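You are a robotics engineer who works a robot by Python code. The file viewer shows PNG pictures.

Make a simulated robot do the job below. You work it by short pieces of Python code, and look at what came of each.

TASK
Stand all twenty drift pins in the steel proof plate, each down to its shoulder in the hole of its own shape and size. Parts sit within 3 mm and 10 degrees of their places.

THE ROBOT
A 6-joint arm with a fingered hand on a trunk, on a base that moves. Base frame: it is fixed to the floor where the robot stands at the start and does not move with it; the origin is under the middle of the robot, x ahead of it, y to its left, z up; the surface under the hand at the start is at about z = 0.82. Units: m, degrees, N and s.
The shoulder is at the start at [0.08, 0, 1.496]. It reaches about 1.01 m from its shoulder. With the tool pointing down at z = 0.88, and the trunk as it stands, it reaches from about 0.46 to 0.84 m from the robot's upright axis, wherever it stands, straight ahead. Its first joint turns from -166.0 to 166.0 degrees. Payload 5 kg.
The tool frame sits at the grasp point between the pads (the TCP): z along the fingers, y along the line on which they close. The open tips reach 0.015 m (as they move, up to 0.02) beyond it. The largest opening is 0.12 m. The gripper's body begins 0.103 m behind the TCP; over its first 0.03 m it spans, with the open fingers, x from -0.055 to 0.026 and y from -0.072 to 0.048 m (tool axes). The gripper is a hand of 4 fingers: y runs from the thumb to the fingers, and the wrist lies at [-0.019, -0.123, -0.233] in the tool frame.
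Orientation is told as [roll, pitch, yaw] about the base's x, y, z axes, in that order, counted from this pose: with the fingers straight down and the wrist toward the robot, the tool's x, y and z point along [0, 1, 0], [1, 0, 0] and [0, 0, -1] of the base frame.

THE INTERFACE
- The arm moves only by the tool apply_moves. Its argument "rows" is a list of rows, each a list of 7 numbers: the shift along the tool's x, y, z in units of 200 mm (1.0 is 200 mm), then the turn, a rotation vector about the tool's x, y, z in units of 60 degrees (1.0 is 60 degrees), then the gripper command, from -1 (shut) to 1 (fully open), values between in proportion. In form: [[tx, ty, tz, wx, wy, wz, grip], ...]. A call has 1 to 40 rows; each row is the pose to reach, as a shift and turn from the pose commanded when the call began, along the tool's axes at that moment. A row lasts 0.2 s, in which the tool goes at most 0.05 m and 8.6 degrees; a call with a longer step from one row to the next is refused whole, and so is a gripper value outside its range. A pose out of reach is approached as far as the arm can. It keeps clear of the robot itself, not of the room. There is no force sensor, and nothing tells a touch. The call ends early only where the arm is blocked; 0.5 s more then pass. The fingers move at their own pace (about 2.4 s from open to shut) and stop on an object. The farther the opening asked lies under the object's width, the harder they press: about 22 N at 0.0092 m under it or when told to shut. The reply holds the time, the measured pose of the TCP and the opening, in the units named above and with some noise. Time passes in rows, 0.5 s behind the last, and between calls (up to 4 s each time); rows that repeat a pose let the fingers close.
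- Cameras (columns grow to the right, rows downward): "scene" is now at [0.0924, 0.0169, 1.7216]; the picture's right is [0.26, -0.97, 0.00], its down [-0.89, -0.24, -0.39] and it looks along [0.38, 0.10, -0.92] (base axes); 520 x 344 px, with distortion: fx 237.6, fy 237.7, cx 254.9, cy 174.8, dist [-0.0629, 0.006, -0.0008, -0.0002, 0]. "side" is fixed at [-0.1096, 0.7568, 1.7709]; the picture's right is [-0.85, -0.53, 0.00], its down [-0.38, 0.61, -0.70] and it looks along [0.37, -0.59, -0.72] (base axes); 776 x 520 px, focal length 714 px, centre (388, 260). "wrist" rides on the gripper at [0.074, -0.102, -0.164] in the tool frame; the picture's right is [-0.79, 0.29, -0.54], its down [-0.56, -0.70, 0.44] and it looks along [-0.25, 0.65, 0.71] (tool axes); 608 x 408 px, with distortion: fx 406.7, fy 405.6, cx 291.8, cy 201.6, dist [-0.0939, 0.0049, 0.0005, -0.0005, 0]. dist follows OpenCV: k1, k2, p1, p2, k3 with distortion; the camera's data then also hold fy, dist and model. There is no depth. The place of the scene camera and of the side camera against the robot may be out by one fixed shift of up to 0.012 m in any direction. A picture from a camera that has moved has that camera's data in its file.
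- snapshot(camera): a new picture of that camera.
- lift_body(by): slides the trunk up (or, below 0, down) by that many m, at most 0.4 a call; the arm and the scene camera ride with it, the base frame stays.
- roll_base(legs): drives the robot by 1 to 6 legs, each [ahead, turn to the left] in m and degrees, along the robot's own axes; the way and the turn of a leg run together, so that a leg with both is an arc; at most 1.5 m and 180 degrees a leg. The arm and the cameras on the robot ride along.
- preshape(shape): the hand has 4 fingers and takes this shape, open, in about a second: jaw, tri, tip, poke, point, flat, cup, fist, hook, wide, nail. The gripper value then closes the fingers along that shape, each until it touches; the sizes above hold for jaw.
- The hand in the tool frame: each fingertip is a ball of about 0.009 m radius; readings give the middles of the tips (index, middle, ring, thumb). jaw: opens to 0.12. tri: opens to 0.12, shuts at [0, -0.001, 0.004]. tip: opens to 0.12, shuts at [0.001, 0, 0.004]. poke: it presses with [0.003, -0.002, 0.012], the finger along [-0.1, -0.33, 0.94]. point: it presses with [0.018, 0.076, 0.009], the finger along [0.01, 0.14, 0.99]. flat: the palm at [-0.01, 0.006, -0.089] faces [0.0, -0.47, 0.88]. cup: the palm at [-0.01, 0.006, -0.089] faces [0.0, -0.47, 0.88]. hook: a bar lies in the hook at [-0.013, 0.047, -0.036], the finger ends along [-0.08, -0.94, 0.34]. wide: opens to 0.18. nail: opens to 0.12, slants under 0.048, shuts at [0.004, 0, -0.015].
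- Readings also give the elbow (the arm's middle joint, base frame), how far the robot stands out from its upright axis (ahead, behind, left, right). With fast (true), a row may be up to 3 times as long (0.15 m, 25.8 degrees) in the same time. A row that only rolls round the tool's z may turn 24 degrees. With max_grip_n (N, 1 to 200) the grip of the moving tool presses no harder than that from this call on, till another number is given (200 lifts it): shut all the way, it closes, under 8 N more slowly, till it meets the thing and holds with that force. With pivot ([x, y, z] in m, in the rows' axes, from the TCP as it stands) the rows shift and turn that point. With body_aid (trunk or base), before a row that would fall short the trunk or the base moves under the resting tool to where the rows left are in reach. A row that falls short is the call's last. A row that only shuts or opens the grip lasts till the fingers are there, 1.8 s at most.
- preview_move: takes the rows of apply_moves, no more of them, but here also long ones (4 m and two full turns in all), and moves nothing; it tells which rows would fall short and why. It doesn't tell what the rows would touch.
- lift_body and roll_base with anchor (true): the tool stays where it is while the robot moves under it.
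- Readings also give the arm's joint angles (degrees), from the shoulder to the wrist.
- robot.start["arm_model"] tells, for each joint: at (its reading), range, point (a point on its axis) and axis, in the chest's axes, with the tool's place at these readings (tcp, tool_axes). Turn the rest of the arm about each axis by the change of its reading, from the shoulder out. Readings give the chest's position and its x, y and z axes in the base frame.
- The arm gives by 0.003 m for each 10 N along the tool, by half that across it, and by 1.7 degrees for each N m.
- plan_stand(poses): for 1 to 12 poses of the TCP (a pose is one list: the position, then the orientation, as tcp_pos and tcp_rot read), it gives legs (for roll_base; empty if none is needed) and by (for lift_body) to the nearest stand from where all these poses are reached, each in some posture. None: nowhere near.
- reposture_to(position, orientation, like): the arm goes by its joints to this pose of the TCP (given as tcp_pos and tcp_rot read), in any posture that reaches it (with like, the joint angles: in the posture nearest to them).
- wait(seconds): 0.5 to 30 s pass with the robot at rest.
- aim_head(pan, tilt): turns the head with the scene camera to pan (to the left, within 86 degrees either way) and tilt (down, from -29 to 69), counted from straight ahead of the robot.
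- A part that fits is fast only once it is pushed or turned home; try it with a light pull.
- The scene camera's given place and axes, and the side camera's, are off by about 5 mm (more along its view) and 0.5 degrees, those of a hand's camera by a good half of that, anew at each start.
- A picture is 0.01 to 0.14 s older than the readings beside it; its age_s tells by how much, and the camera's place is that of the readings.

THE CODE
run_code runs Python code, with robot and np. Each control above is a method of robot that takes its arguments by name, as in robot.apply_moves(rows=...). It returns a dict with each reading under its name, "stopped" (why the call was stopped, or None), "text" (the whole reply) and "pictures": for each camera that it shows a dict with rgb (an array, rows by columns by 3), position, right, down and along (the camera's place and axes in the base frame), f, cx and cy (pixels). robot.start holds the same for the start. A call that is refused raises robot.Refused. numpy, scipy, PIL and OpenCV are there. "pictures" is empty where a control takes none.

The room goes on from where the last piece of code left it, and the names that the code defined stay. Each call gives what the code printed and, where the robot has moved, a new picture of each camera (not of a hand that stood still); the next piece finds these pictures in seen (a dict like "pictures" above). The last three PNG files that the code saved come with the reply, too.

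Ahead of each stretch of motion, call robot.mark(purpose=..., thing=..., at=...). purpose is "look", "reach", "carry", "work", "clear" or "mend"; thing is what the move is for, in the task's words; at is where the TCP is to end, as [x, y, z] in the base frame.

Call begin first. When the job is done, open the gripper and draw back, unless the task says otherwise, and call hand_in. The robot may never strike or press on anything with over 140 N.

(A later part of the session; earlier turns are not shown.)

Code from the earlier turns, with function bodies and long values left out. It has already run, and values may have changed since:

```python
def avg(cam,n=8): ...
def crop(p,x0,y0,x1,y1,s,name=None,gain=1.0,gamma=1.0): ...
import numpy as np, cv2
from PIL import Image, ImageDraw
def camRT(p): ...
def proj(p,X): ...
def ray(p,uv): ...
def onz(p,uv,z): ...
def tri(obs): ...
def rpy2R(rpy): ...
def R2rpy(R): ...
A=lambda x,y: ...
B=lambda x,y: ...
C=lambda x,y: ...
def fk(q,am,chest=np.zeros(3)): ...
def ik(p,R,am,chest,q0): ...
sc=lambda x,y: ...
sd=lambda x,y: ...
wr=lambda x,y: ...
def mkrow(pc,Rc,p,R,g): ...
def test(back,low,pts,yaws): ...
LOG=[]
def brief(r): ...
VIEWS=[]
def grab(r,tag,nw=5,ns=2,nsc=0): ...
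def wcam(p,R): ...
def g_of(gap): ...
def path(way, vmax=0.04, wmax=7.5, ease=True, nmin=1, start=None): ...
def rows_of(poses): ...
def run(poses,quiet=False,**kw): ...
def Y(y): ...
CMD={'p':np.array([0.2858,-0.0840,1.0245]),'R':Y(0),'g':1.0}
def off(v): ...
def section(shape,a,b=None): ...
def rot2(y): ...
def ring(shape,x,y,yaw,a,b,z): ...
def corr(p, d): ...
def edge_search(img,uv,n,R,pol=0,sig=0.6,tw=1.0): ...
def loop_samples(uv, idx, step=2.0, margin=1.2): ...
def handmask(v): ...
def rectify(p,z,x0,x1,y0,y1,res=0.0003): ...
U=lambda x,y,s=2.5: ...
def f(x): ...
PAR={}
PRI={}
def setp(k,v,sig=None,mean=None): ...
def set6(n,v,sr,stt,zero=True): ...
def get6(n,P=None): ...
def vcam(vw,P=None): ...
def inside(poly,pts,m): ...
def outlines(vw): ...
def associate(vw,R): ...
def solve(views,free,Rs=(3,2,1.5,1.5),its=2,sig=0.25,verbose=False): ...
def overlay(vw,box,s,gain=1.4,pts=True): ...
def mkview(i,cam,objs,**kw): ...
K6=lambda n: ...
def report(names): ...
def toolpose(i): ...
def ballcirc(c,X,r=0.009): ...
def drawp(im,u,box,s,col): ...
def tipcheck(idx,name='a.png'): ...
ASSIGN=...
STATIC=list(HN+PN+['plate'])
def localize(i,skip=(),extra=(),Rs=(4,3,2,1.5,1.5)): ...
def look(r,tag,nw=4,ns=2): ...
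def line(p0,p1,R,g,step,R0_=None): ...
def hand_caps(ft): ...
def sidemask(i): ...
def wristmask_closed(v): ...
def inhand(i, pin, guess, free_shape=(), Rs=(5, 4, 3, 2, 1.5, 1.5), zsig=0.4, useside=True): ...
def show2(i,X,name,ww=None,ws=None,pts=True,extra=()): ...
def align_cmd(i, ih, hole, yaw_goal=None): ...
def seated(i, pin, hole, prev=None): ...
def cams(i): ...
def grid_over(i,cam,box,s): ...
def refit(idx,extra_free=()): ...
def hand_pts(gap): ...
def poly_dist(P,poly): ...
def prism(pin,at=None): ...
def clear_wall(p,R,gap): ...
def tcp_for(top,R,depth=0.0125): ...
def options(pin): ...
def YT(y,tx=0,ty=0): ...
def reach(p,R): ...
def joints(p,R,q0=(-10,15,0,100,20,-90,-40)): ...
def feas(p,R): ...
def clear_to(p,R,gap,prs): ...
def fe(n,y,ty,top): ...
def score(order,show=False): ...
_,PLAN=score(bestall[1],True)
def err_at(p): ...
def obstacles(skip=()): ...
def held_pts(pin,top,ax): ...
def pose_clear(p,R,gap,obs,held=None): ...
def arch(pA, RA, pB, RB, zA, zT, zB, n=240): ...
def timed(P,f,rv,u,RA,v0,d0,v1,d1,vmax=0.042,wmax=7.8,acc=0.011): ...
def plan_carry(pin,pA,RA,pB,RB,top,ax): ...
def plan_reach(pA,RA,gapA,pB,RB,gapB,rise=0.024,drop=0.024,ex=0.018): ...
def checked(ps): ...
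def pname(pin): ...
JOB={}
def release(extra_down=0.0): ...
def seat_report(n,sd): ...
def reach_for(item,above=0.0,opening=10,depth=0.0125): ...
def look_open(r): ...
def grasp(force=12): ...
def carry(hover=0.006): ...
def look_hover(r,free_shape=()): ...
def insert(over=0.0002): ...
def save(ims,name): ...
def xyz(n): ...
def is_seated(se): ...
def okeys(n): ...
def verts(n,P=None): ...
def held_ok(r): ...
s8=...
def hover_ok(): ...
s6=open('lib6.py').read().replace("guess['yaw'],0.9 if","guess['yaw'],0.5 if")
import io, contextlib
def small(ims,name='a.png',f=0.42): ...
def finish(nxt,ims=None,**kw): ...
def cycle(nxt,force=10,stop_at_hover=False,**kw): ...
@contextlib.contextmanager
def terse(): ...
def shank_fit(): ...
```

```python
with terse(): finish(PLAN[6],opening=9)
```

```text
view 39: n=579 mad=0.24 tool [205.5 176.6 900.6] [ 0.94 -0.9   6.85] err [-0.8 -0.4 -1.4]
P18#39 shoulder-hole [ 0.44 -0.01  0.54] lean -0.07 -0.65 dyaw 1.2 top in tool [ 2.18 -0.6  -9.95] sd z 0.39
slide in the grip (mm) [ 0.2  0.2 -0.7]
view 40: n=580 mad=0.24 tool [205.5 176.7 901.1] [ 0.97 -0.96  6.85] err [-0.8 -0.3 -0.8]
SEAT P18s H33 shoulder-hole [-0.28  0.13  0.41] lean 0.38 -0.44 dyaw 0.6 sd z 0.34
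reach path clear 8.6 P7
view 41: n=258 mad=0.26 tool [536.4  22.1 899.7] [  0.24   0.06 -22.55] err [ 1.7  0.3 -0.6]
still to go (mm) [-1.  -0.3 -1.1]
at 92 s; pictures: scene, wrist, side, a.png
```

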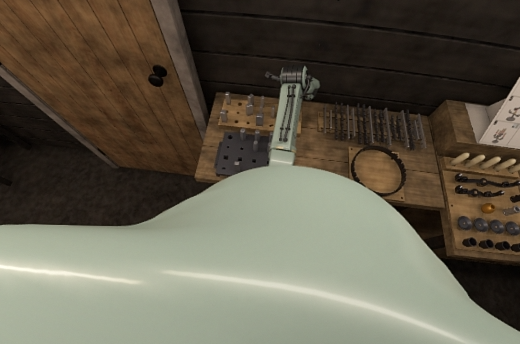

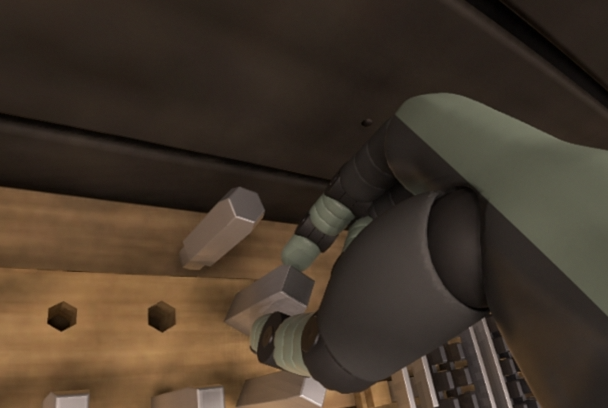

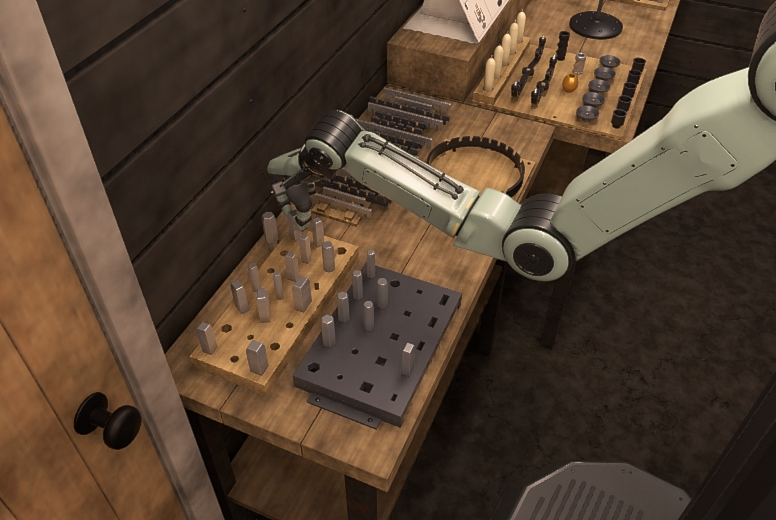

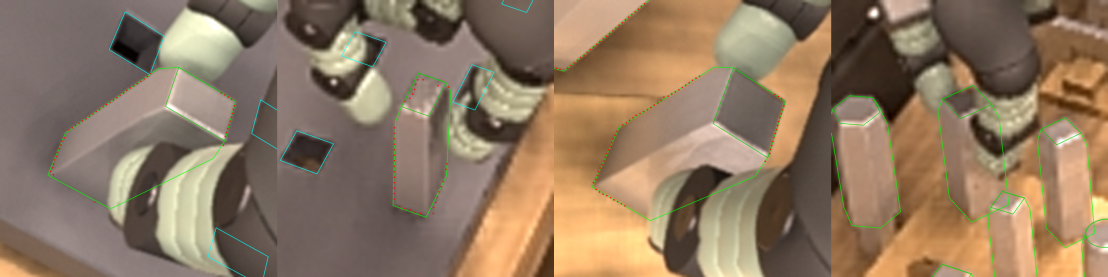

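```python
JOB['relgap']=3
with terse(): cycle(PLAN[7],force=12)
```

```text
view 42: n=212 mad=0.32 tool [534.6  21.7 898.1] [  0.2   -0.02 -22.48] err [ 0.9  0.2 -1.1]
GRIP gap 0.0158 top in tool [ 1.6  1.4 -9.5] moved [ 0.7 -0.3 -0. ] lean -0.3 0.3 turned 0.6
tips minus width 15.2
carry path [0.07  0.004 1.001] clear 8.5 P6s
view 43: n=633 mad=0.24 tool [249.3 183.4 934.1] [-0.19  0.15  7.78] err [ 0.1  0.3 -1.4]
P7@43 top [ 2.38  0.96 -9.71] tip [ 1.16 -0.05 77.18] lean [-0.81 -0.67] yaw 0.6 world lean -0.67 -1.1 n,mad [[68.0, 0.16], [35.0, 0.36]] sd [0.3  0.15 0.31 0.43 0.18 0.09]
HOVER tip-hole [-0.79  0.15  6.27] turn -0.6 shift [ -0.1  -1.6 -33.8]
view 44: n=631 mad=0.25 tool [247.8 181.8 900. ] [ 0.79 -0.71  7.27] err [-1.3  0.2 -1.4]
P7#44 shoulder-hole [-0.33 -0.21  0.42] lean 1.17 -0.4 dyaw -0.7 top in tool [  2.66   0.84 -10.31] sd z 0.39
slide in the grip (mm) [ 0.3 -0.1 -0.6]
view 45: n=631 mad=0.28 tool [247.8 181.8 899.8] [ 0.77 -0.68  7.25] err [-1.3  0.3 -1.7]
SEAT P7s H23 shoulder-hole [-0.43 -0.13  0.3 ] lean 0.31 -0.47 dyaw -0.4 sd z 0.35
reach path clear 9.2 P18s
view 46: n=122 mad=0.13 tool [406.6 295.6 897.7] [0.09 0.05 8.24] err [ 0.9  0.5 -2.5]
still to go (mm) [-0.6 -0.3  0.6]
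at 103 s; pictures: scene, wrist, side, a.png
```

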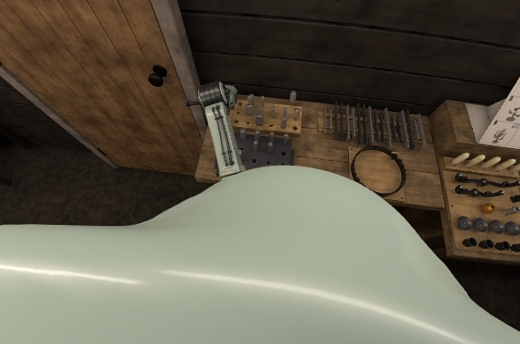

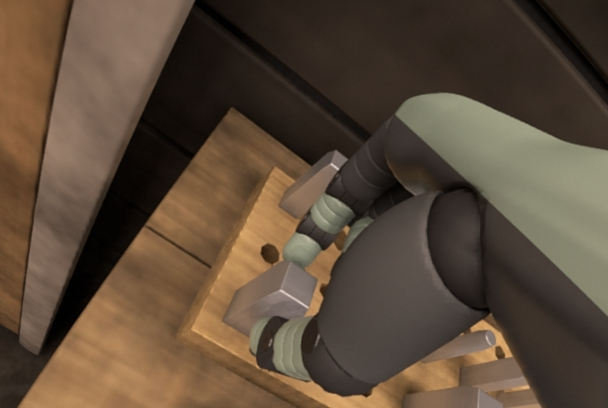

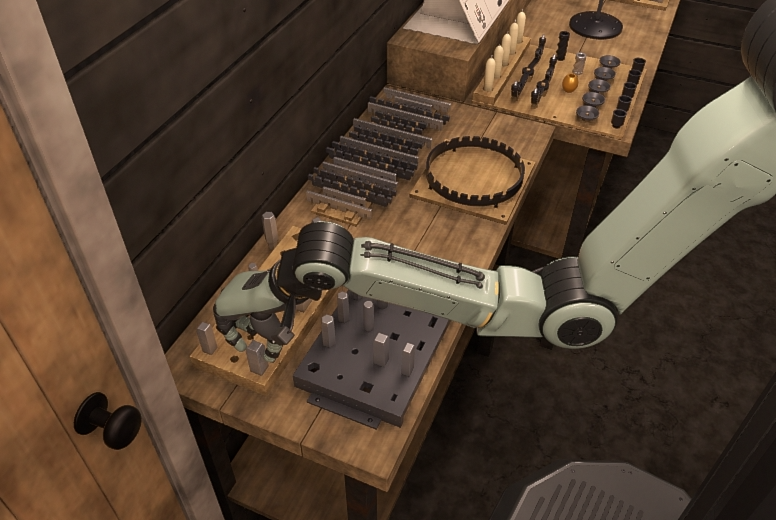

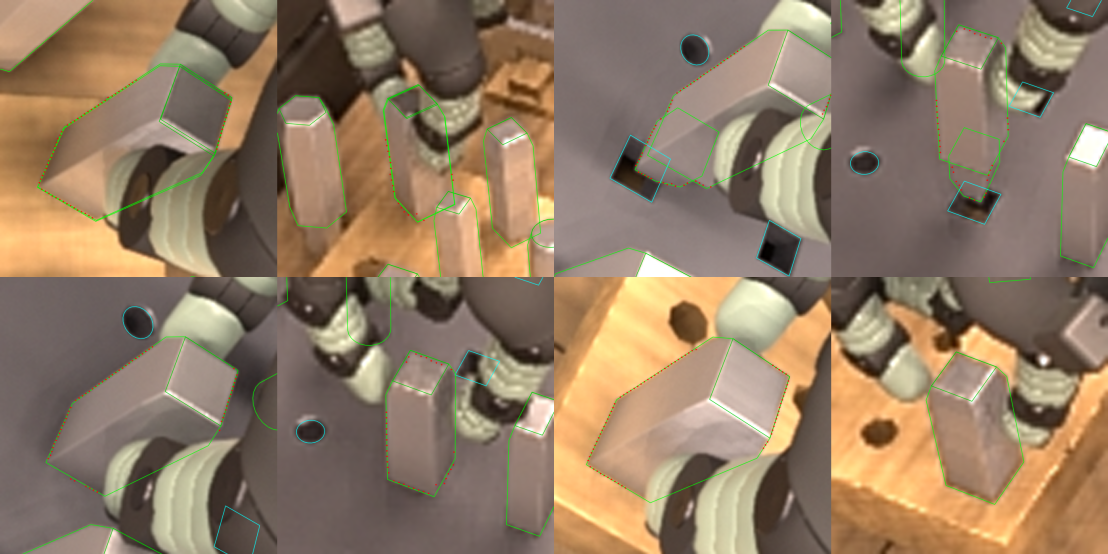

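```python
with terse(): cycle(PLAN[8],force=13,opening=9)
```

```text
view 47: n=51 mad=0.18 tool [404.4 295.1 898.5] [ 0.1  -0.15  8.08] err [-0.7  0.3 -1.7]
GRIP gap 0.0167 top in tool [ 1.5  1.1 -8.8] moved [-0.5  0.2  0. ] lean -0.4 0.1 turned 1.2
tips minus width 13.2
carry path [0.036 0.004 0.954] clear 29.3 P7s
view 48: n=238 mad=0.29 tool [241.8 237.2 935. ] [ 0.13 -0.15  7.71] err [-0.6  0.8 -1.3]
P15@48 top [ 2.63  0.5  -9.56] tip [ 1.72 -1.87 77.31] lean [-0.6  -1.56] yaw 1.1 world lean -1.34 -0.65 n,mad [[71.0, 0.25], [36.0, 0.2]] sd [0.27 0.14 0.28 0.38 0.17 0.1 ]
HOVER tip-hole [-2.53  1.05  7.02] turn -1.1 shift [  0.7  -1.9 -34.5]
view 49: n=244 mad=0.29 tool [242.2 234.9 900.8] [ 0.21 -1.31  6.82] err [-0.8  0.4 -0.7]
P15#49 shoulder-hole [ 0.4  -0.13  0.77] lean 1.47 -0.05 dyaw -0.6 top in tool [ 3.02 -0.37 -9.92] sd z 0.38
slide in the grip (mm) [ 0.4 -0.9 -0.4]
view 50: n=257 mad=0.29 tool [242.5 233.7 900.6] [ 0.31 -1.36  6.87] err [-0.5 -0.8 -0.9]
SEAT P15s H24 shoulder-hole [ 0.23 -0.28  0.11] lean 0.78 -0.37 dyaw -0.4 sd z 0.32
reach path clear 6.8 P15s
view 51: n=186 mad=0.14 tool [465.1 207.9 899.2] [-0.07  0.07 37.53] err [ 0.5  1.6 -1. ]
still to go (mm) [ 0.  -1.4 -0.9]
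at 113 s; pictures: scene, wrist, side, a.png
```

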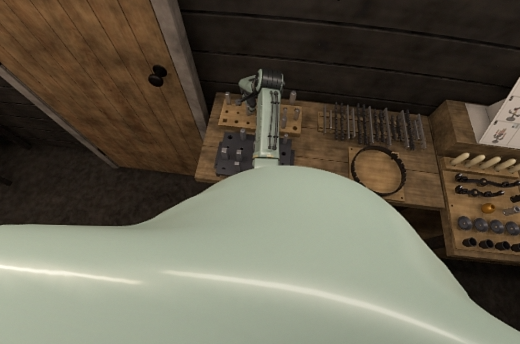

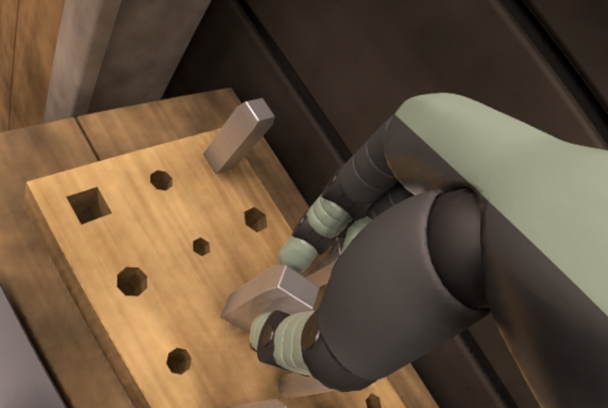

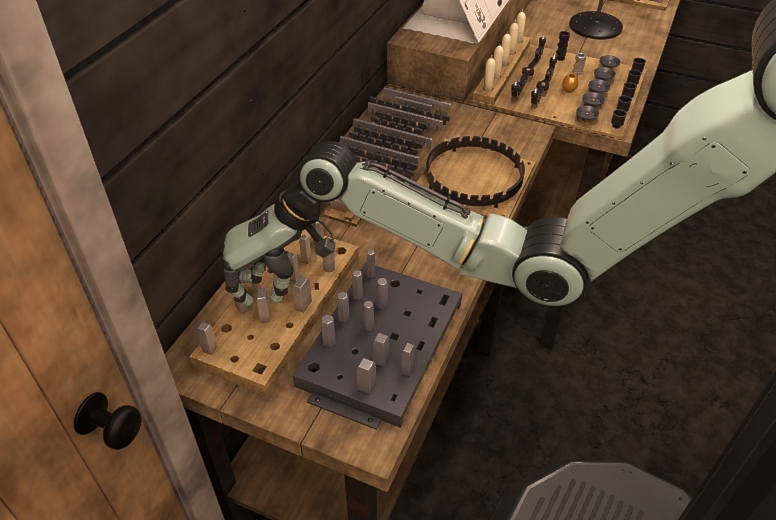

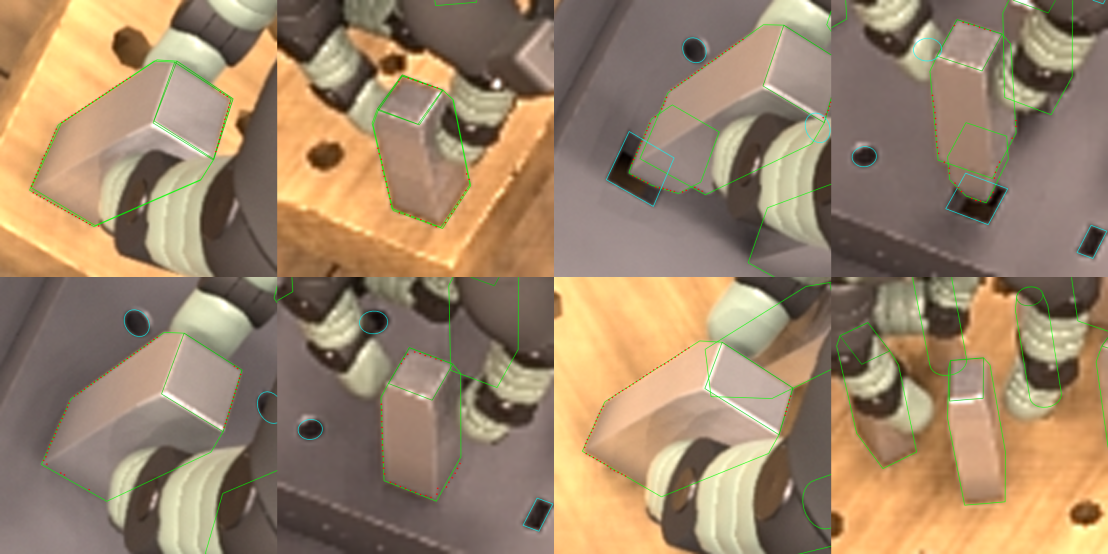

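```python
with terse(): cycle(None,force=13)
for ty in (11,14,17):
    R=YT(-65.2,0,ty); G=tcp_for(xyz('P20'),R); R2=YT(-22.2,0,ty); G2=tcp_for(xyz('H04')+[0,0,0.0594],R2)
    print(ty,'wall',round(clear_wall(G,R,32),1),'pins',pose_clear(G,R,32,obstacles(['P20'])),joints(G,R,(-15,30,0,70,-30,-80,80))[0].round(0),'put',pose_clear(G2,R2,27,obstacles(['P20'])),joints(G2,R2,(-40,10,0,90,-30,-90,60))[0].round(0))
```

```text
view 52: n=144 mad=0.17 tool [464.6 205.8 899.1] [-0.13 -0.06 37.54] err [-0.   0.9 -1. ]
GRIP gap 0.0094 top in tool [ 1.4 -0.6 -8.2] moved [-1.  -0.8  0. ] lean 0.6 0.5 turned 1.2
tips minus width 13.6
carry path [0.036 0.04  1.009] clear 12.7 P6s
view 53: n=988 mad=0.42 tool [218.   68.5 935.5] [-0.07  0.1   7.82] err [-0.5 -0.6 -1.3]
P10@53 top [ 2.16 -0.91 -8.28] tip [ 1.14 -2.2  78.6 ] lean [-0.67 -0.85] yaw 2.2 world lean -0.85 -0.86 n,mad [[71.0, 0.23], [34.0, 0.3]] sd [0.24 0.13 0.26 0.39 0.14 0.12]
HOVER tip-hole [-3.19 -1.23  6.29] turn -2.3 shift [  1.9   0.  -33.8]
view 54: n=985 mad=0.49 tool [219.4  68.5 902.6] [ 0.63 -0.8   5.31] err [-1.1 -0.6 -0.3]
P10#54 shoulder-hole [ 0.1  -0.45  0.95] lean 0.39 -0.4 dyaw 0.0 top in tool [ 2.09 -0.69 -8.37] sd z 0.33
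slide in the grip (mm) [-0.1  0.2 -0.1]
view 55: n=992 mad=0.49 tool [219.4  68.5 902.4] [ 0.64 -0.81  5.31] err [-1.  -0.6 -0.4]
SEAT P10s H31 shoulder-hole [-0.22 -0.33  0.42] lean 0.35 -0.36 dyaw -1.4 sd z 0.3
11 wall 14.1 pins (np.float64(10.133006484495013), 'wall') [-12.  38.   0.  59. -34. -80.  82.] put (np.float64(26.14632119311962), 'P2s') [-35.   7.   0. 108. -25. -85.  56.]
14 wall 22.9 pins (np.float64(18.944816499232275), 'wall') [-12.  35.   0.  63. -34. -78.  83.] put (np.float64(14.01814022309248), 'P2s') [-34.   5.   0. 109. -23. -83.  57.]
17 wall 24.0 pins (np.float64(19.971880293883714), 'wall') [-12.  33.   0.  65. -33. -76.  84.] put (np.float64(11.646475883357425), 'P2s') [-33.   4.   0. 110. -22. -80.  58.]
at 122 s; pictures: scene, wrist, side, a.png
```

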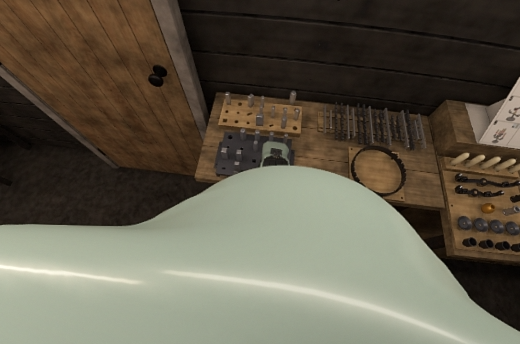

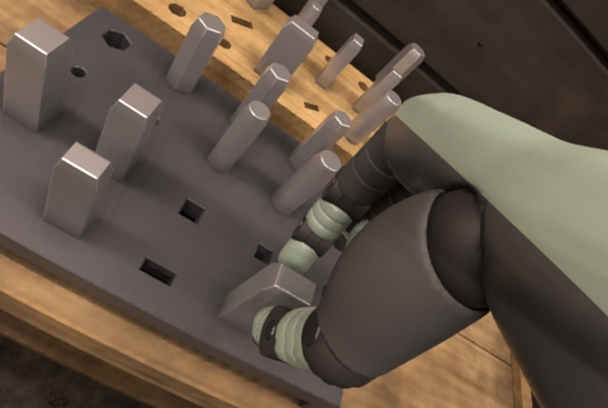

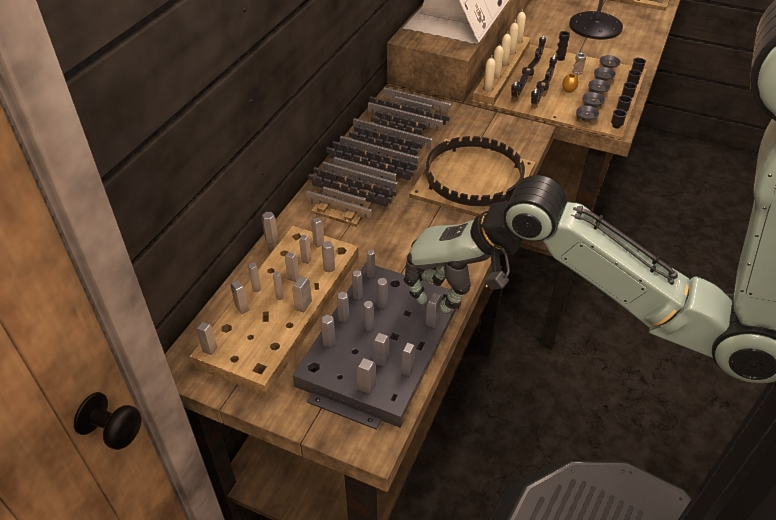

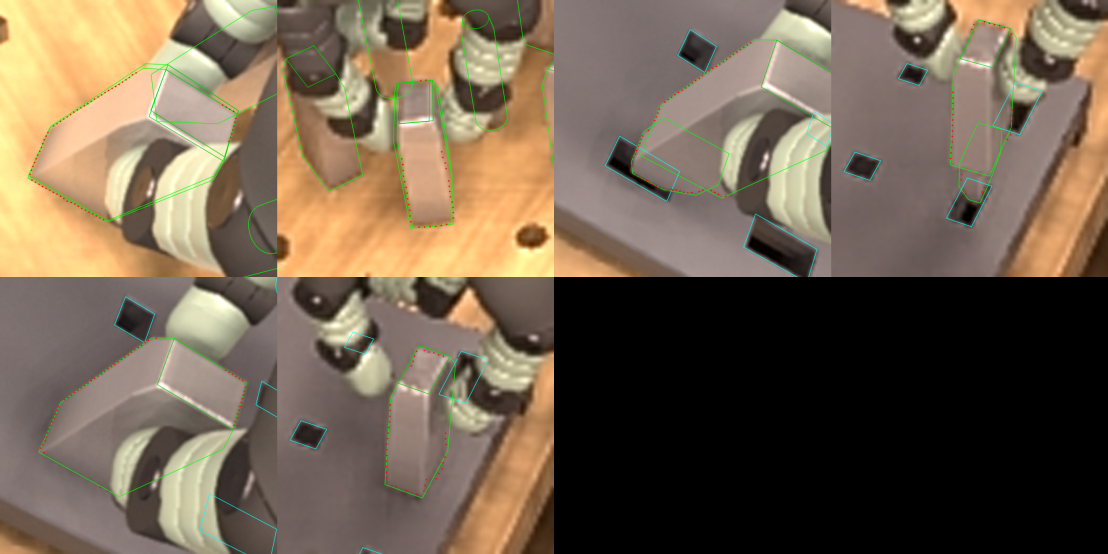

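```python
def refit_seated(idx):
    sn=[n for n in STATIC if n.endswith('s')]; vws=[]
    for n in sn:
        for k in('tx','ty'): PRI[(n,k)]=(0,0.12)
    for i_ in idx:
        v=VIEWS[i_]; objs=list(v['static']); sk=set(v.get('skip',()))
        w=mkview(i_,'wrist',objs+([v['held']] if v.get('held') else []),skip=sk|({v['held']} if v.get('held') else set())); vws.append(w)
    for i_ in idx[-1:]+[j for j in idx if 'open' in VIEWS[j]['tag']][-4:]:
        s=mkview(i_,'side',VIEWS[i_]['static'],skip=set(VIEWS[i_]['static'])-set(sn),w=0.5); s['mask']=sidemask(i_); vws.append(s)
    sd,_=solve(vws,[(n,k) for n in sn for k in('x','y','z','yaw','tx','ty')]+sum([K6(f'v{i_}') for i_ in idx],[]),Rs=(1.5,1.5),verbose=True)
    for n in sn: seat_report(n,sd)
refit_seated([18,20,23,25,28,30,31,33,35,36,38,40,41,43,45,48,50,51,53,55])
with terse():
    reach_for(('P20',0,-65.2,-22.2,PAR[('P20','a')],14),above=0.026,opening=12)
small([JOB['img']],f=0.6)
```

```text
1.5 14329 mad 0.242182025872267 0.22079331838004018
1.5 14322 mad 0.23498586483841238 0.105636476530291
SEAT P16s H11 shoulder-hole [ 0.06  0.24 -0.39] lean -0.05 0.02 dyaw 0.0 sd z 0.11
SEAT P8s H12 shoulder-hole [ 0.18  0.24 -0.46] lean -0.05 0.08 dyaw -0.0 sd z 0.08
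SEAT P9s H00 shoulder-hole [ 0.07  0.07 -0.19] lean 0.13 -0.07 dyaw -3.0 sd z 0.22
SEAT P6s H02 shoulder-hole [ 0.43  0.   -0.58] lean 0.13 0.12 dyaw -1.6 sd z 0.09
SEAT P5s H01 shoulder-hole [-0.13  0.16 -0.25] lean 0.15 -0.01 dyaw 0.5 sd z 0.13
SEAT P2s H03 shoulder-hole [ 0.07  0.15 -0.75] lean 0.06 0.1 dyaw 0.7 sd z 0.06
SEAT P18s H33 shoulder-hole [-0.06  0.08 -0.61] lean 0.03 -0.05 dyaw 0.1 sd z 0.1
SEAT P7s H23 shoulder-hole [-0.17 -0.05 -0.77] lean 0.03 0.02 dyaw -0.3 sd z 0.11
SEAT P15s H24 shoulder-hole [-0.22 -0.24 -0.56] lean -0.17 0.06 dyaw -0.4 sd z 0.09
SEAT P10s H31 shoulder-hole [-0.02 -0.27 -0.56] lean 0.03 -0.09 dyaw -1.2 sd z 0.37
reach path clear 12.5 P10s
view 56: n=47 mad=0.28 tool [573.3  49.6 920.1] [ 13.91   0.11 -65.26] err [ 1.1  0.6 -2.6]
still to go (mm) [ -0.   -0.4 -24.6]
at 126 s; pictures: scene, wrist, side, a.png
```

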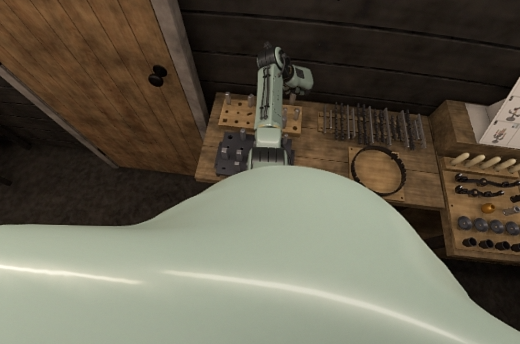

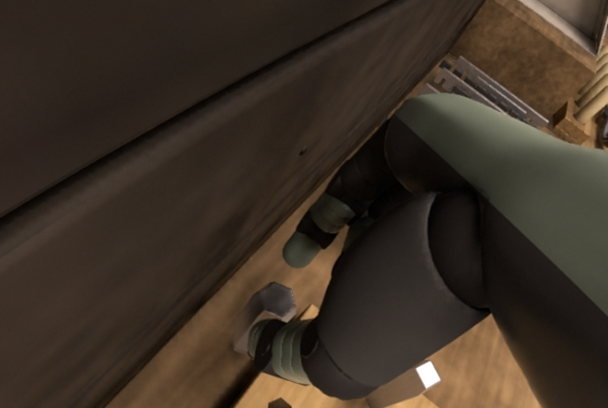

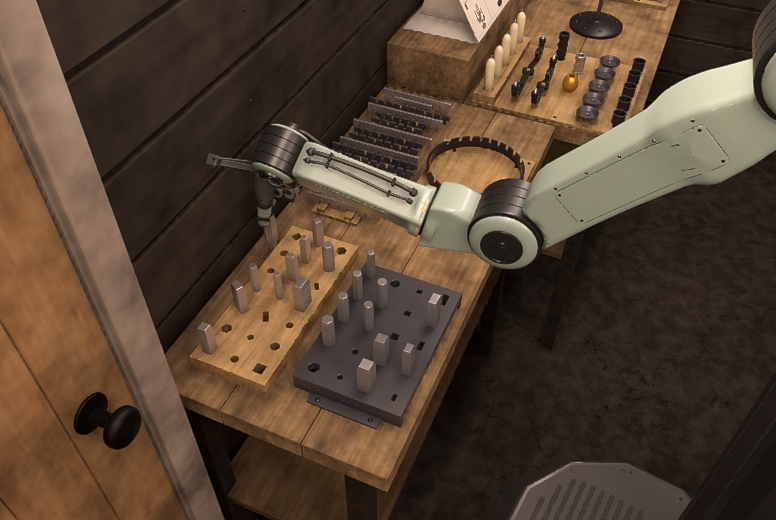

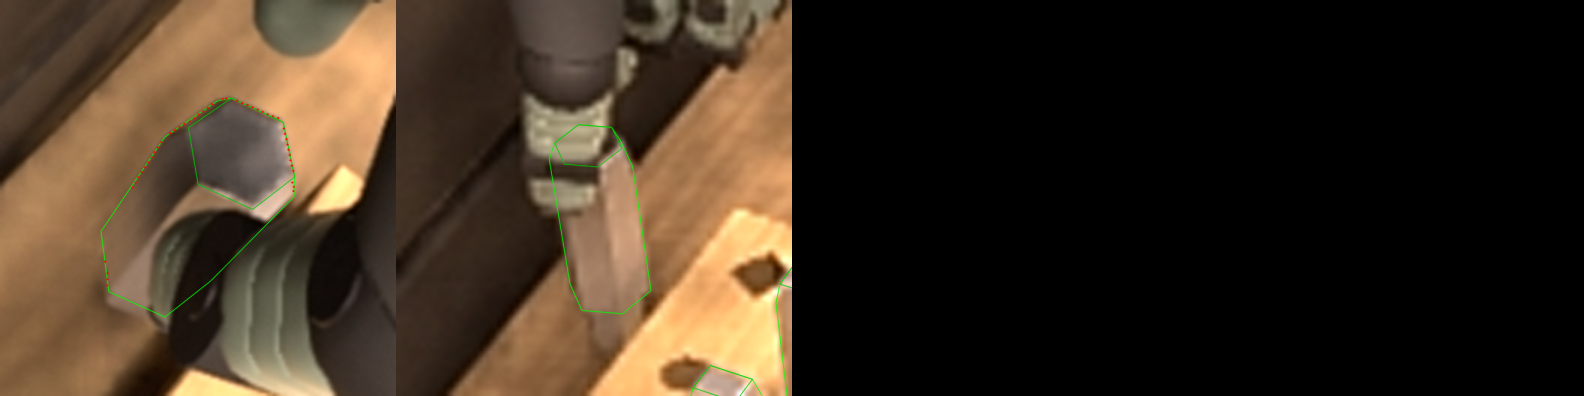

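```python
PAR['zs']=850.15
with terse():
    tgt=CMD['p']+JOB['d']
    r=run([(tgt+[0,0,z],CMD['R'],CMD['g']) for z in (0.019,0.011,0.004,0)]); look_open(r)
    if np.linalg.norm(JOB['d'])<0.003: cycle(None,force=12,stop_at_hover=True)
```

```text
view 57: n=44 mad=0.13 tool [573.9  49.5 896.6] [ 13.81   0.19 -65.33] err [ 1.7  0.9 -1.5]
still to go (mm) [-0.6 -0.3 -1.1]
Traceback (most recent call last):
  File "code49", line 6, in <module>
    if np.linalg.norm(JOB['d'])<0.003: cycle(None,force=12,stop_at_hover=True)
                                       ~~~~~^^^^^^^^^^^^^^^^^^^^^^^^^^^^^^^^^^
  File "code41", line 19, in cycle
    r=grasp(force); ims=[JOB['img']]
  File "code20", line 10, in localize
    rr=np.concatenate([a['r'] for a in vw['as']]); p,R=toolpose(i); VIEWS[i]['tool']=(p,R); VIEWS[i]['vw']=vw
ValueError: need at least one array to concatenate
at 129 s; pictures: scene, wrist, side
```

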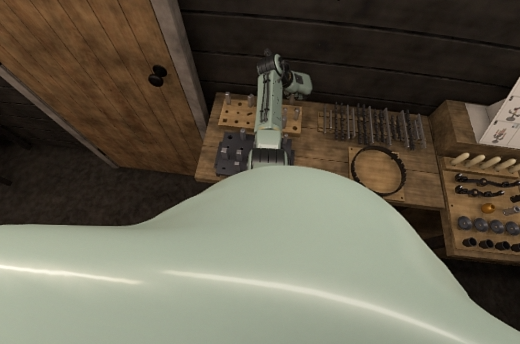

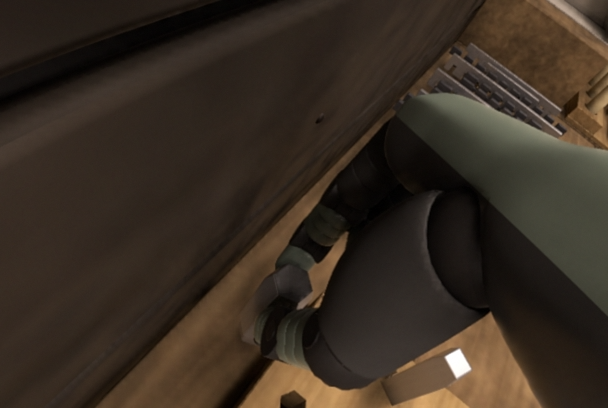

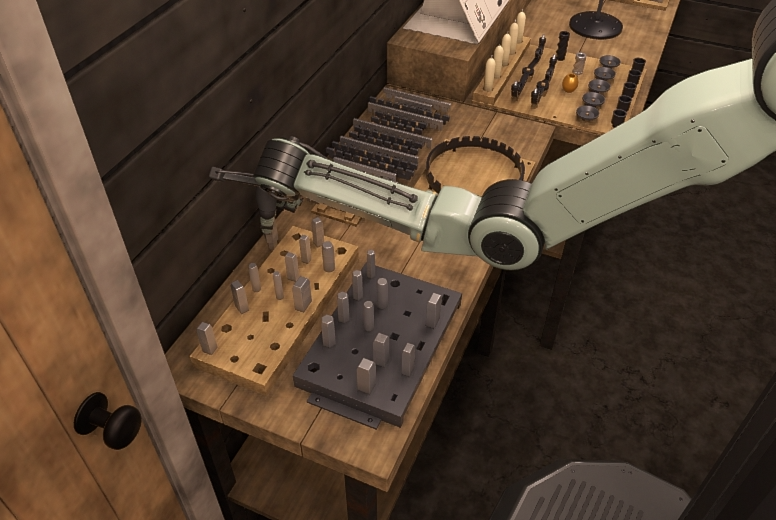

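```python
def localize(i,skip=(),extra=(),Rs=(4,3,2,1.5,1.5)):
    vw=mkview(i,'wrist',STATIC+list(extra),skip=set(skip)|set(extra)); cm=VIEWS[i].get('cmd')
    for j in range(3): PRI[(f'v{i}',j)]=(0,0.04)
    solve([vw],K6(f'v{i}'),Rs=Rs)
    rr=np.concatenate([a['r'] for a in vw['as']]) if vw['as'] else np.zeros(0); p,R=toolpose(i); VIEWS[i]['tool']=(p,R); VIEWS[i]['vw']=vw
    print(f'view {i}: n={len(rr)} mad={np.median(np.abs(rr))*1.48 if len(rr) else 0:.2f} corr',get6(f'v{i}').round(2),'tool',(p*1e3).round(1),R2rpy(R).round(2),'err',((p-cm['p'])*1e3).round(1))
    return vw
import inspect
src=s8[s8.index('def grasp(force=12):'):s8.index('def carry(')]
tail=src[src.index("VIEWS[i]['skip']=[pin]"):]
exec("def grasp_fit(r,i):\n    pin=JOB['pin']; "+tail)
r=LOG[-1]
with terse():
    grasp_fit(r,len(VIEWS)-1); im1=JOB['img']
    if held_ok(r): carry(); print(hover_ok())
small([im1,JOB['img']],f=0.6)
```

```text
view 58: n=0 mad=0.00 tool [572.   48.1 893.8] [ 13.76   0.14 -65.36] err [ 0.4 -0.2 -3.2]
GRIP gap 0.0183 top in tool [  4.8  -2.6 -10.3] moved [-2.2  1.2  0. ] lean 0.2 -1.0 turned 0.4
tips minus width 13.1
carry path [0.07  0.004 0.999] clear 11.1 P17
view 59: n=265 mad=0.19 tool [334.1 248.2 932.6] [ 13.75  -0.1  -22.26] err [ 0.5  0.4 -1. ]
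P20@59 top [ 4.87 -2.22 -9.65] tip [-16.18  -1.03  74.66] lean [-14.02   0.81] yaw 60.9 world lean 0.71 -0.58 n,mad [[52.0, 0.23], [33.0, 0.25]] sd [0.27 0.19 0.39 0.45 0.16 0.12]
HOVER tip-hole [0.29 0.06 6.06] turn -0.8 shift [  0.6  -0.8 -33.6]
True
at 132 s; pictures: scene, wrist, side, a.png
```

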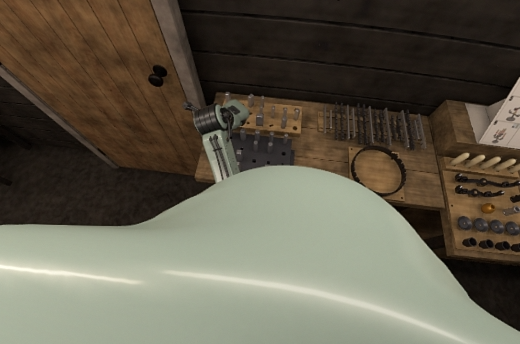

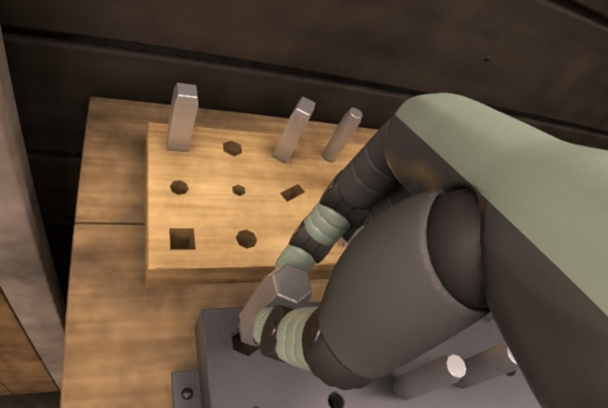

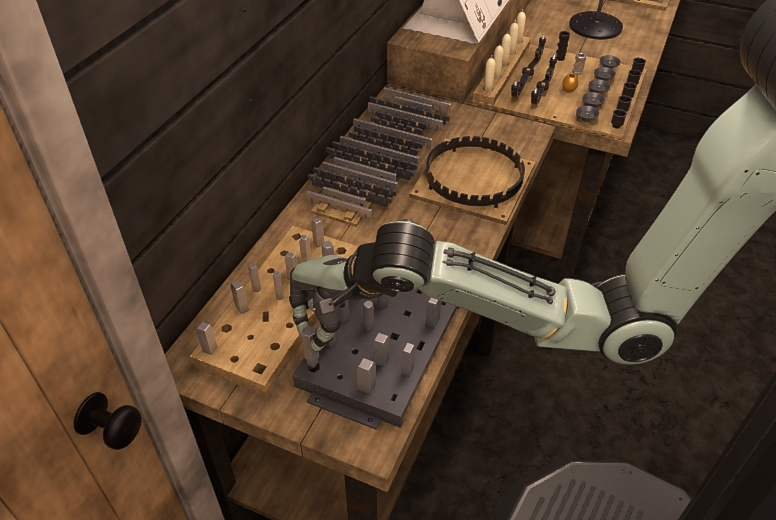

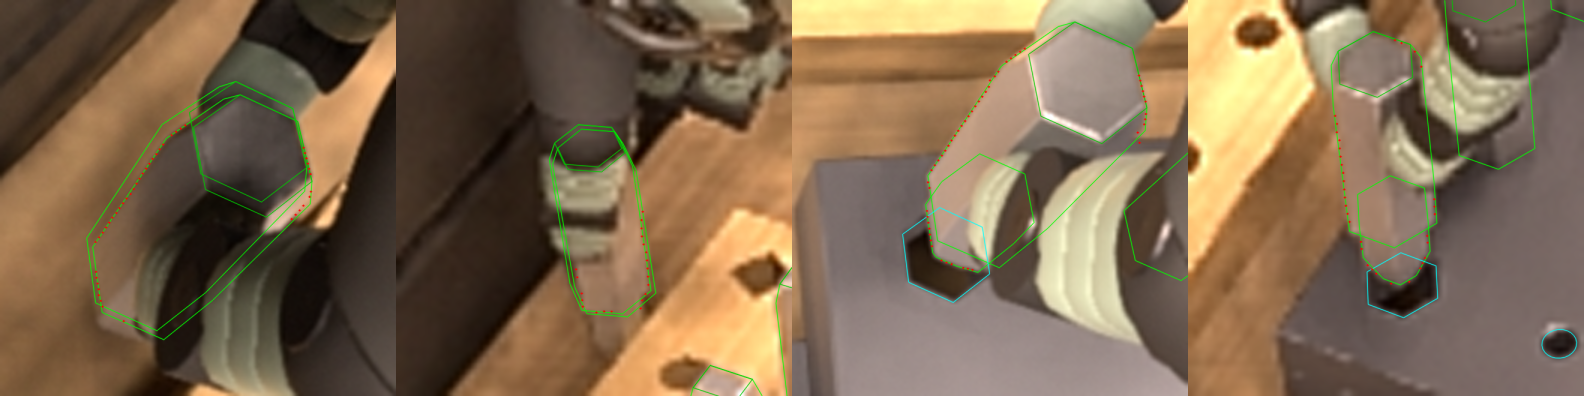

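```python
with terse(): finish(None)
def dry(pin,y1,y2,ty):
    R1,R2=YT(y1,0,ty),YT(y2,0,ty); p1=tcp_for(xyz(pin),R1); top=R1.T@(xyz(pin)-p1); ax=R1.T@[0,0,-1.]
    p2=xyz(ASSIGN[pin])+[0,0,0.006]-R2@(top+ax*0.0869)
    STATIC.remove(pin)
    try: ps=plan_carry(pin,p1+[0,0,.0015],R1,p2+[0,0,.0015],R2,top,ax)
    finally: STATIC.append(pin)
    q=joints(p1,R1)[0]; Q=[]
    for p,R,g in ps: q,e=joints(p,R,q); Q.append(q)
    Q=np.array(Q); w=PAR[(pin,'a')]
    print(pin,y1,y2,ty,len(ps),'q4',Q[:,3].min().round(),Q[:,3].max().round(),'q6',Q[:,5].min().round(1),'pick',pose_clear(p1,R1,w+9,obstacles([pin])),'put',pose_clear(p2-[0,0,0.0335],R2,w+4,obstacles([pin])))
for ty in (-22,-28,-33): dry('P14',-21.8,97.8,ty)
dry('P14',-21.8,7.8,0)
for ty in (-15,-22,-28): dry('P1',7.5,97.8,ty)
dry('P1',7.5,7.8,0); dry('P12',7.7,97.8,0); dry('P12',7.7,97.8,-15); dry('P13',98.9,7.8,0); dry('P13',8.9,7.8,0)
```

```text
view 60: n=303 mad=0.19 tool [334.1 247.2 899.8] [ 14.32   0.76 -22.76] err [-0.1  0.2 -0. ]
P20#60 shoulder-hole [ 0.17 -0.39  0.69] lean 0.31 -0.43 dyaw 1.3 top in tool [ 5.32 -1.88 -9.4 ] sd z 0.51
slide in the grip (mm) [0.5 0.3 0.3]
view 61: n=302 mad=0.22 tool [334.  247.5 898.2] [ 14.2    0.96 -22.8 ] err [-0.3  0.5 -1.5]
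SEAT P20s H04 shoulder-hole [ 0.15 -0.33  0.63] lean 0.45 -0.55 dyaw 1.1 sd z 0.44
carry path [0.036 0.04  0.998] clear 9.3 P16s
P14 -21.8 97.8 -22 22 q4 79.0 126.0 q6 -112.2 pick (np.float64(13.811757701090674), 'P19') put (np.float64(26.35312461834294), 'P10s')
carry path [0.036 0.04  0.998] clear 9.2 P9s
P14 -21.8 97.8 -28 22 q4 74.0 129.0 q6 -107.4 pick (np.float64(12.532072107342387), 'P19') put (np.float64(24.769180971138873), 'P10s')
carry path [0.036 0.04  0.998] clear 9.2 P9s
P14 -21.8 97.8 -33 22 q4 70.0 130.0 q6 -103.1 pick (np.float64(11.507012483382827), 'P19') put (np.float64(22.83146666069021), 'P10s')
carry path [0.036 0.04  0.998] clear 9.3 P16s
P14 -21.8 7.8 0 14 q4 91.0 136.0 q6 -98.6 pick (np.float64(18.475868020783125), 'P19') put (np.float64(-1.5224480532634708), 'P16s')
carry path [0.07  0.004 1.002] clear 10.4 P2s
P1 7.5 97.8 -15 19 q4 65.0 124.0 q6 -109.3 pick (np.float64(26.49431555972535), 'wall') put (np.float64(3.886477230782429), 'P7s')
carry path [0.07  0.004 1.002] clear 10.4 P2s
P1 7.5 97.8 -22 19 q4 60.0 128.0 q6 -103.6 pick (np.float64(26.471948259744977), 'wall') put (np.float64(3.4978479405815293), 'P7s')
carry path [0.07  0.004 1.002] clear 10.4 P2s
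P1 7.5 97.8 -28 19 q4 55.0 131.0 q6 -98.1 pick (np.float64(26.453936715566556), 'wall') put (np.float64(3.242217390062013), 'P7s')
carry path [0.07  0.004 1.002] clear 10.4 P2s
P1 7.5 7.8 0 16 q4 73.0 133.0 q6 -99.5 pick (np.float64(26.545633121870992), 'wall') put (np.float64(-1.3916395311247767), 'P8s')
carry path [0.036 0.04  0.998] clear 9.4 P15s
P12 7.7 97.8 0 19 q4 92.0 120.0 q6 -116.5 pick (np.float64(26.038266875272633), 'P17') put (np.float64(7.838790205425219), 'P18s')
carry path [0.036 0.04  0.998] clear 9.4 P15s
P12 7.7 97.8 -15 19 q4 91.0 130.0 q6 -106.9 pick (np.float64(21.169725920930276), 'P17') put (np.float64(7.654582703834016), 'P18s')
carry path [0.07  0.004 1.002] clear 11.0 P19
P13 98.9 7.8 0 19 q4 44.0 132.0 q6 -111.4 pick (np.float64(1.242304770052053), 'P14') put (np.float64(36.78442415913379), 'P16s')
carry path [0.07  0.004 1.002] clear 11.0 P19
P13 8.9 7.8 0 14 q4 91.0 133.0 q6 -99.0 pick (np.float64(-1.8798218163025524), 'P19') put (np.float64(36.78442415913382), 'P16s')
at 136 s; pictures: scene, wrist, side, a.png
```

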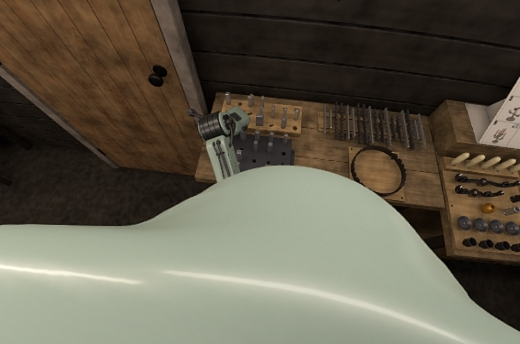

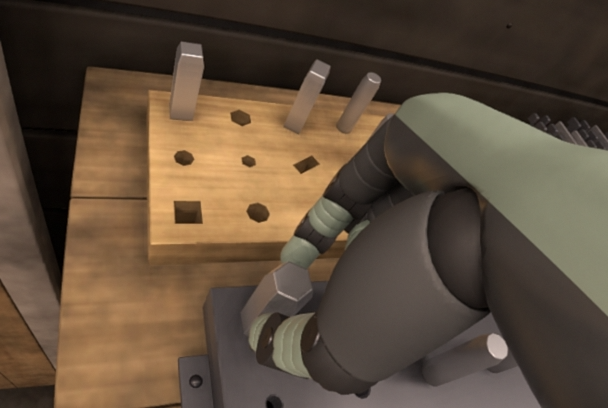

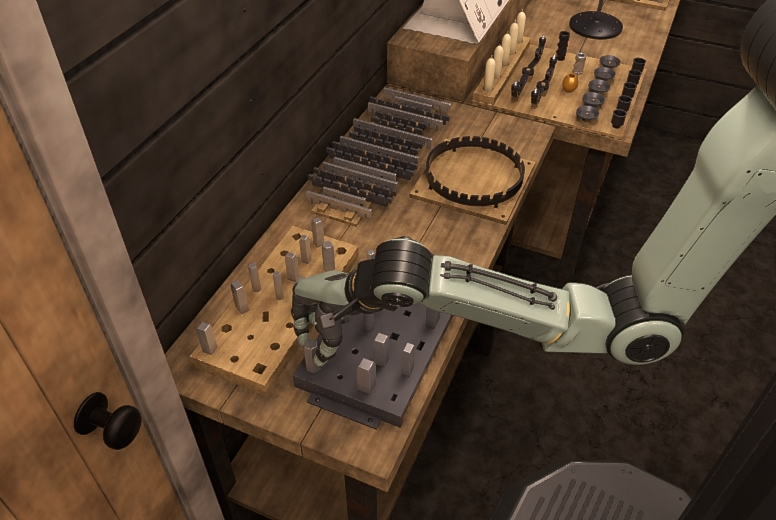

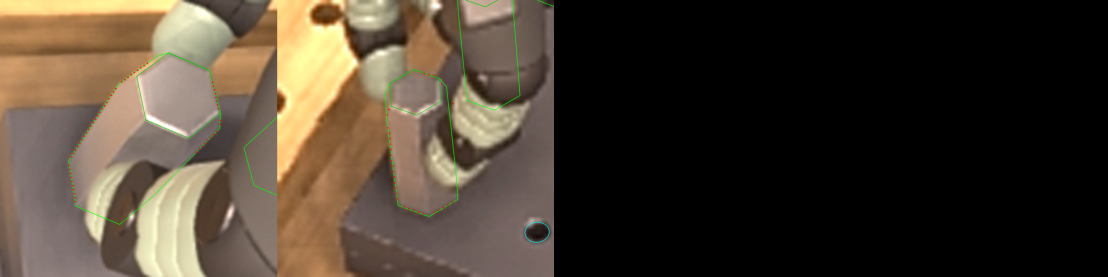

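```python
def pre(pin,y1,y2,ty):
    R1,R2=YT(y1,0,ty),YT(y2,0,ty); p1=tcp_for(xyz(pin),R1); p2=tcp_for(xyz(ASSIGN[pin])+[0,0,0.0594],R2); up=np.array([0,0,0.1])
    ps=[(CMD['p']+up*.5,CMD['R'],0),(p1+up*.5,R1,0),(p1,R1,0),(p1+up,R1,0),((p1+p2)/2+up,YT((y1+y2)/2,0,ty),0),(p2*.85+p1*.15+up,YT(y2*.9+y1*.1,0,ty),0),(p2+up*.75,R2,0),(p2,R2,0)]
    tx=robot.preview_move(rows=rows_of(ps))['text'].split('\n')[0]; print(pin,tx[:300]); return tx.startswith('every')
if pre('P14',-21.8,97.8,-25):
    with terse():
        reach_for(('P14',0,-21.8,97.8,PAR[('P14','a')],-25))
        im0=JOB['img']
        if np.linalg.norm(JOB['d'])<0.004: cycle(None,force=10,stop_at_hover=True)
    small([im0,JOB['img']],f=0.6)
```

```text
P14 every row is in reach
reach path clear 5.6 P20s
view 62: n=394 mad=0.34 tool [490.8  17.6 899. ] [-25.07  -0.   -21.93] err [ 1.2  1.  -1.2]
still to go (mm) [-0.1 -0.7 -0.5]
view 63: n=344 mad=0.31 tool [490.8  17.6 898.7] [-25.    -0.07 -21.93] err [ 1.4  1.7 -1.4]
GRIP gap 0.0132 top in tool [-4.7 -0.2 -7.1] moved [-0.3 -0.1 -0.2] lean -0.0 0.1 turned 0.9
tips minus width 12.9
carry path [0.036 0.04  0.998] clear 8.8 P9s
view 64: n=635 mad=0.54 tool [263.4  76.1 933.5] [-25.14  -0.16  97.91] err [ 0.2 -1.3 -2.6]
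P14@64 top [-2.76 -1.02 -7.92] tip [33.51 -1.25 71.05] lean [24.67 -0.17] yaw 1.0 world lean 0.47 0.08 n,mad [[87.0, 0.27], [11.0, 0.53]] sd [0.38 0.38 0.29 0.47 0.2  0.21]
HOVER tip-hole [-0.96 -1.72  4.79] turn -1.1 shift [  1.6   1.8 -32.3]
HOVER CHECK True
at 145 s; pictures: scene, wrist, side, b.png, a.png
```

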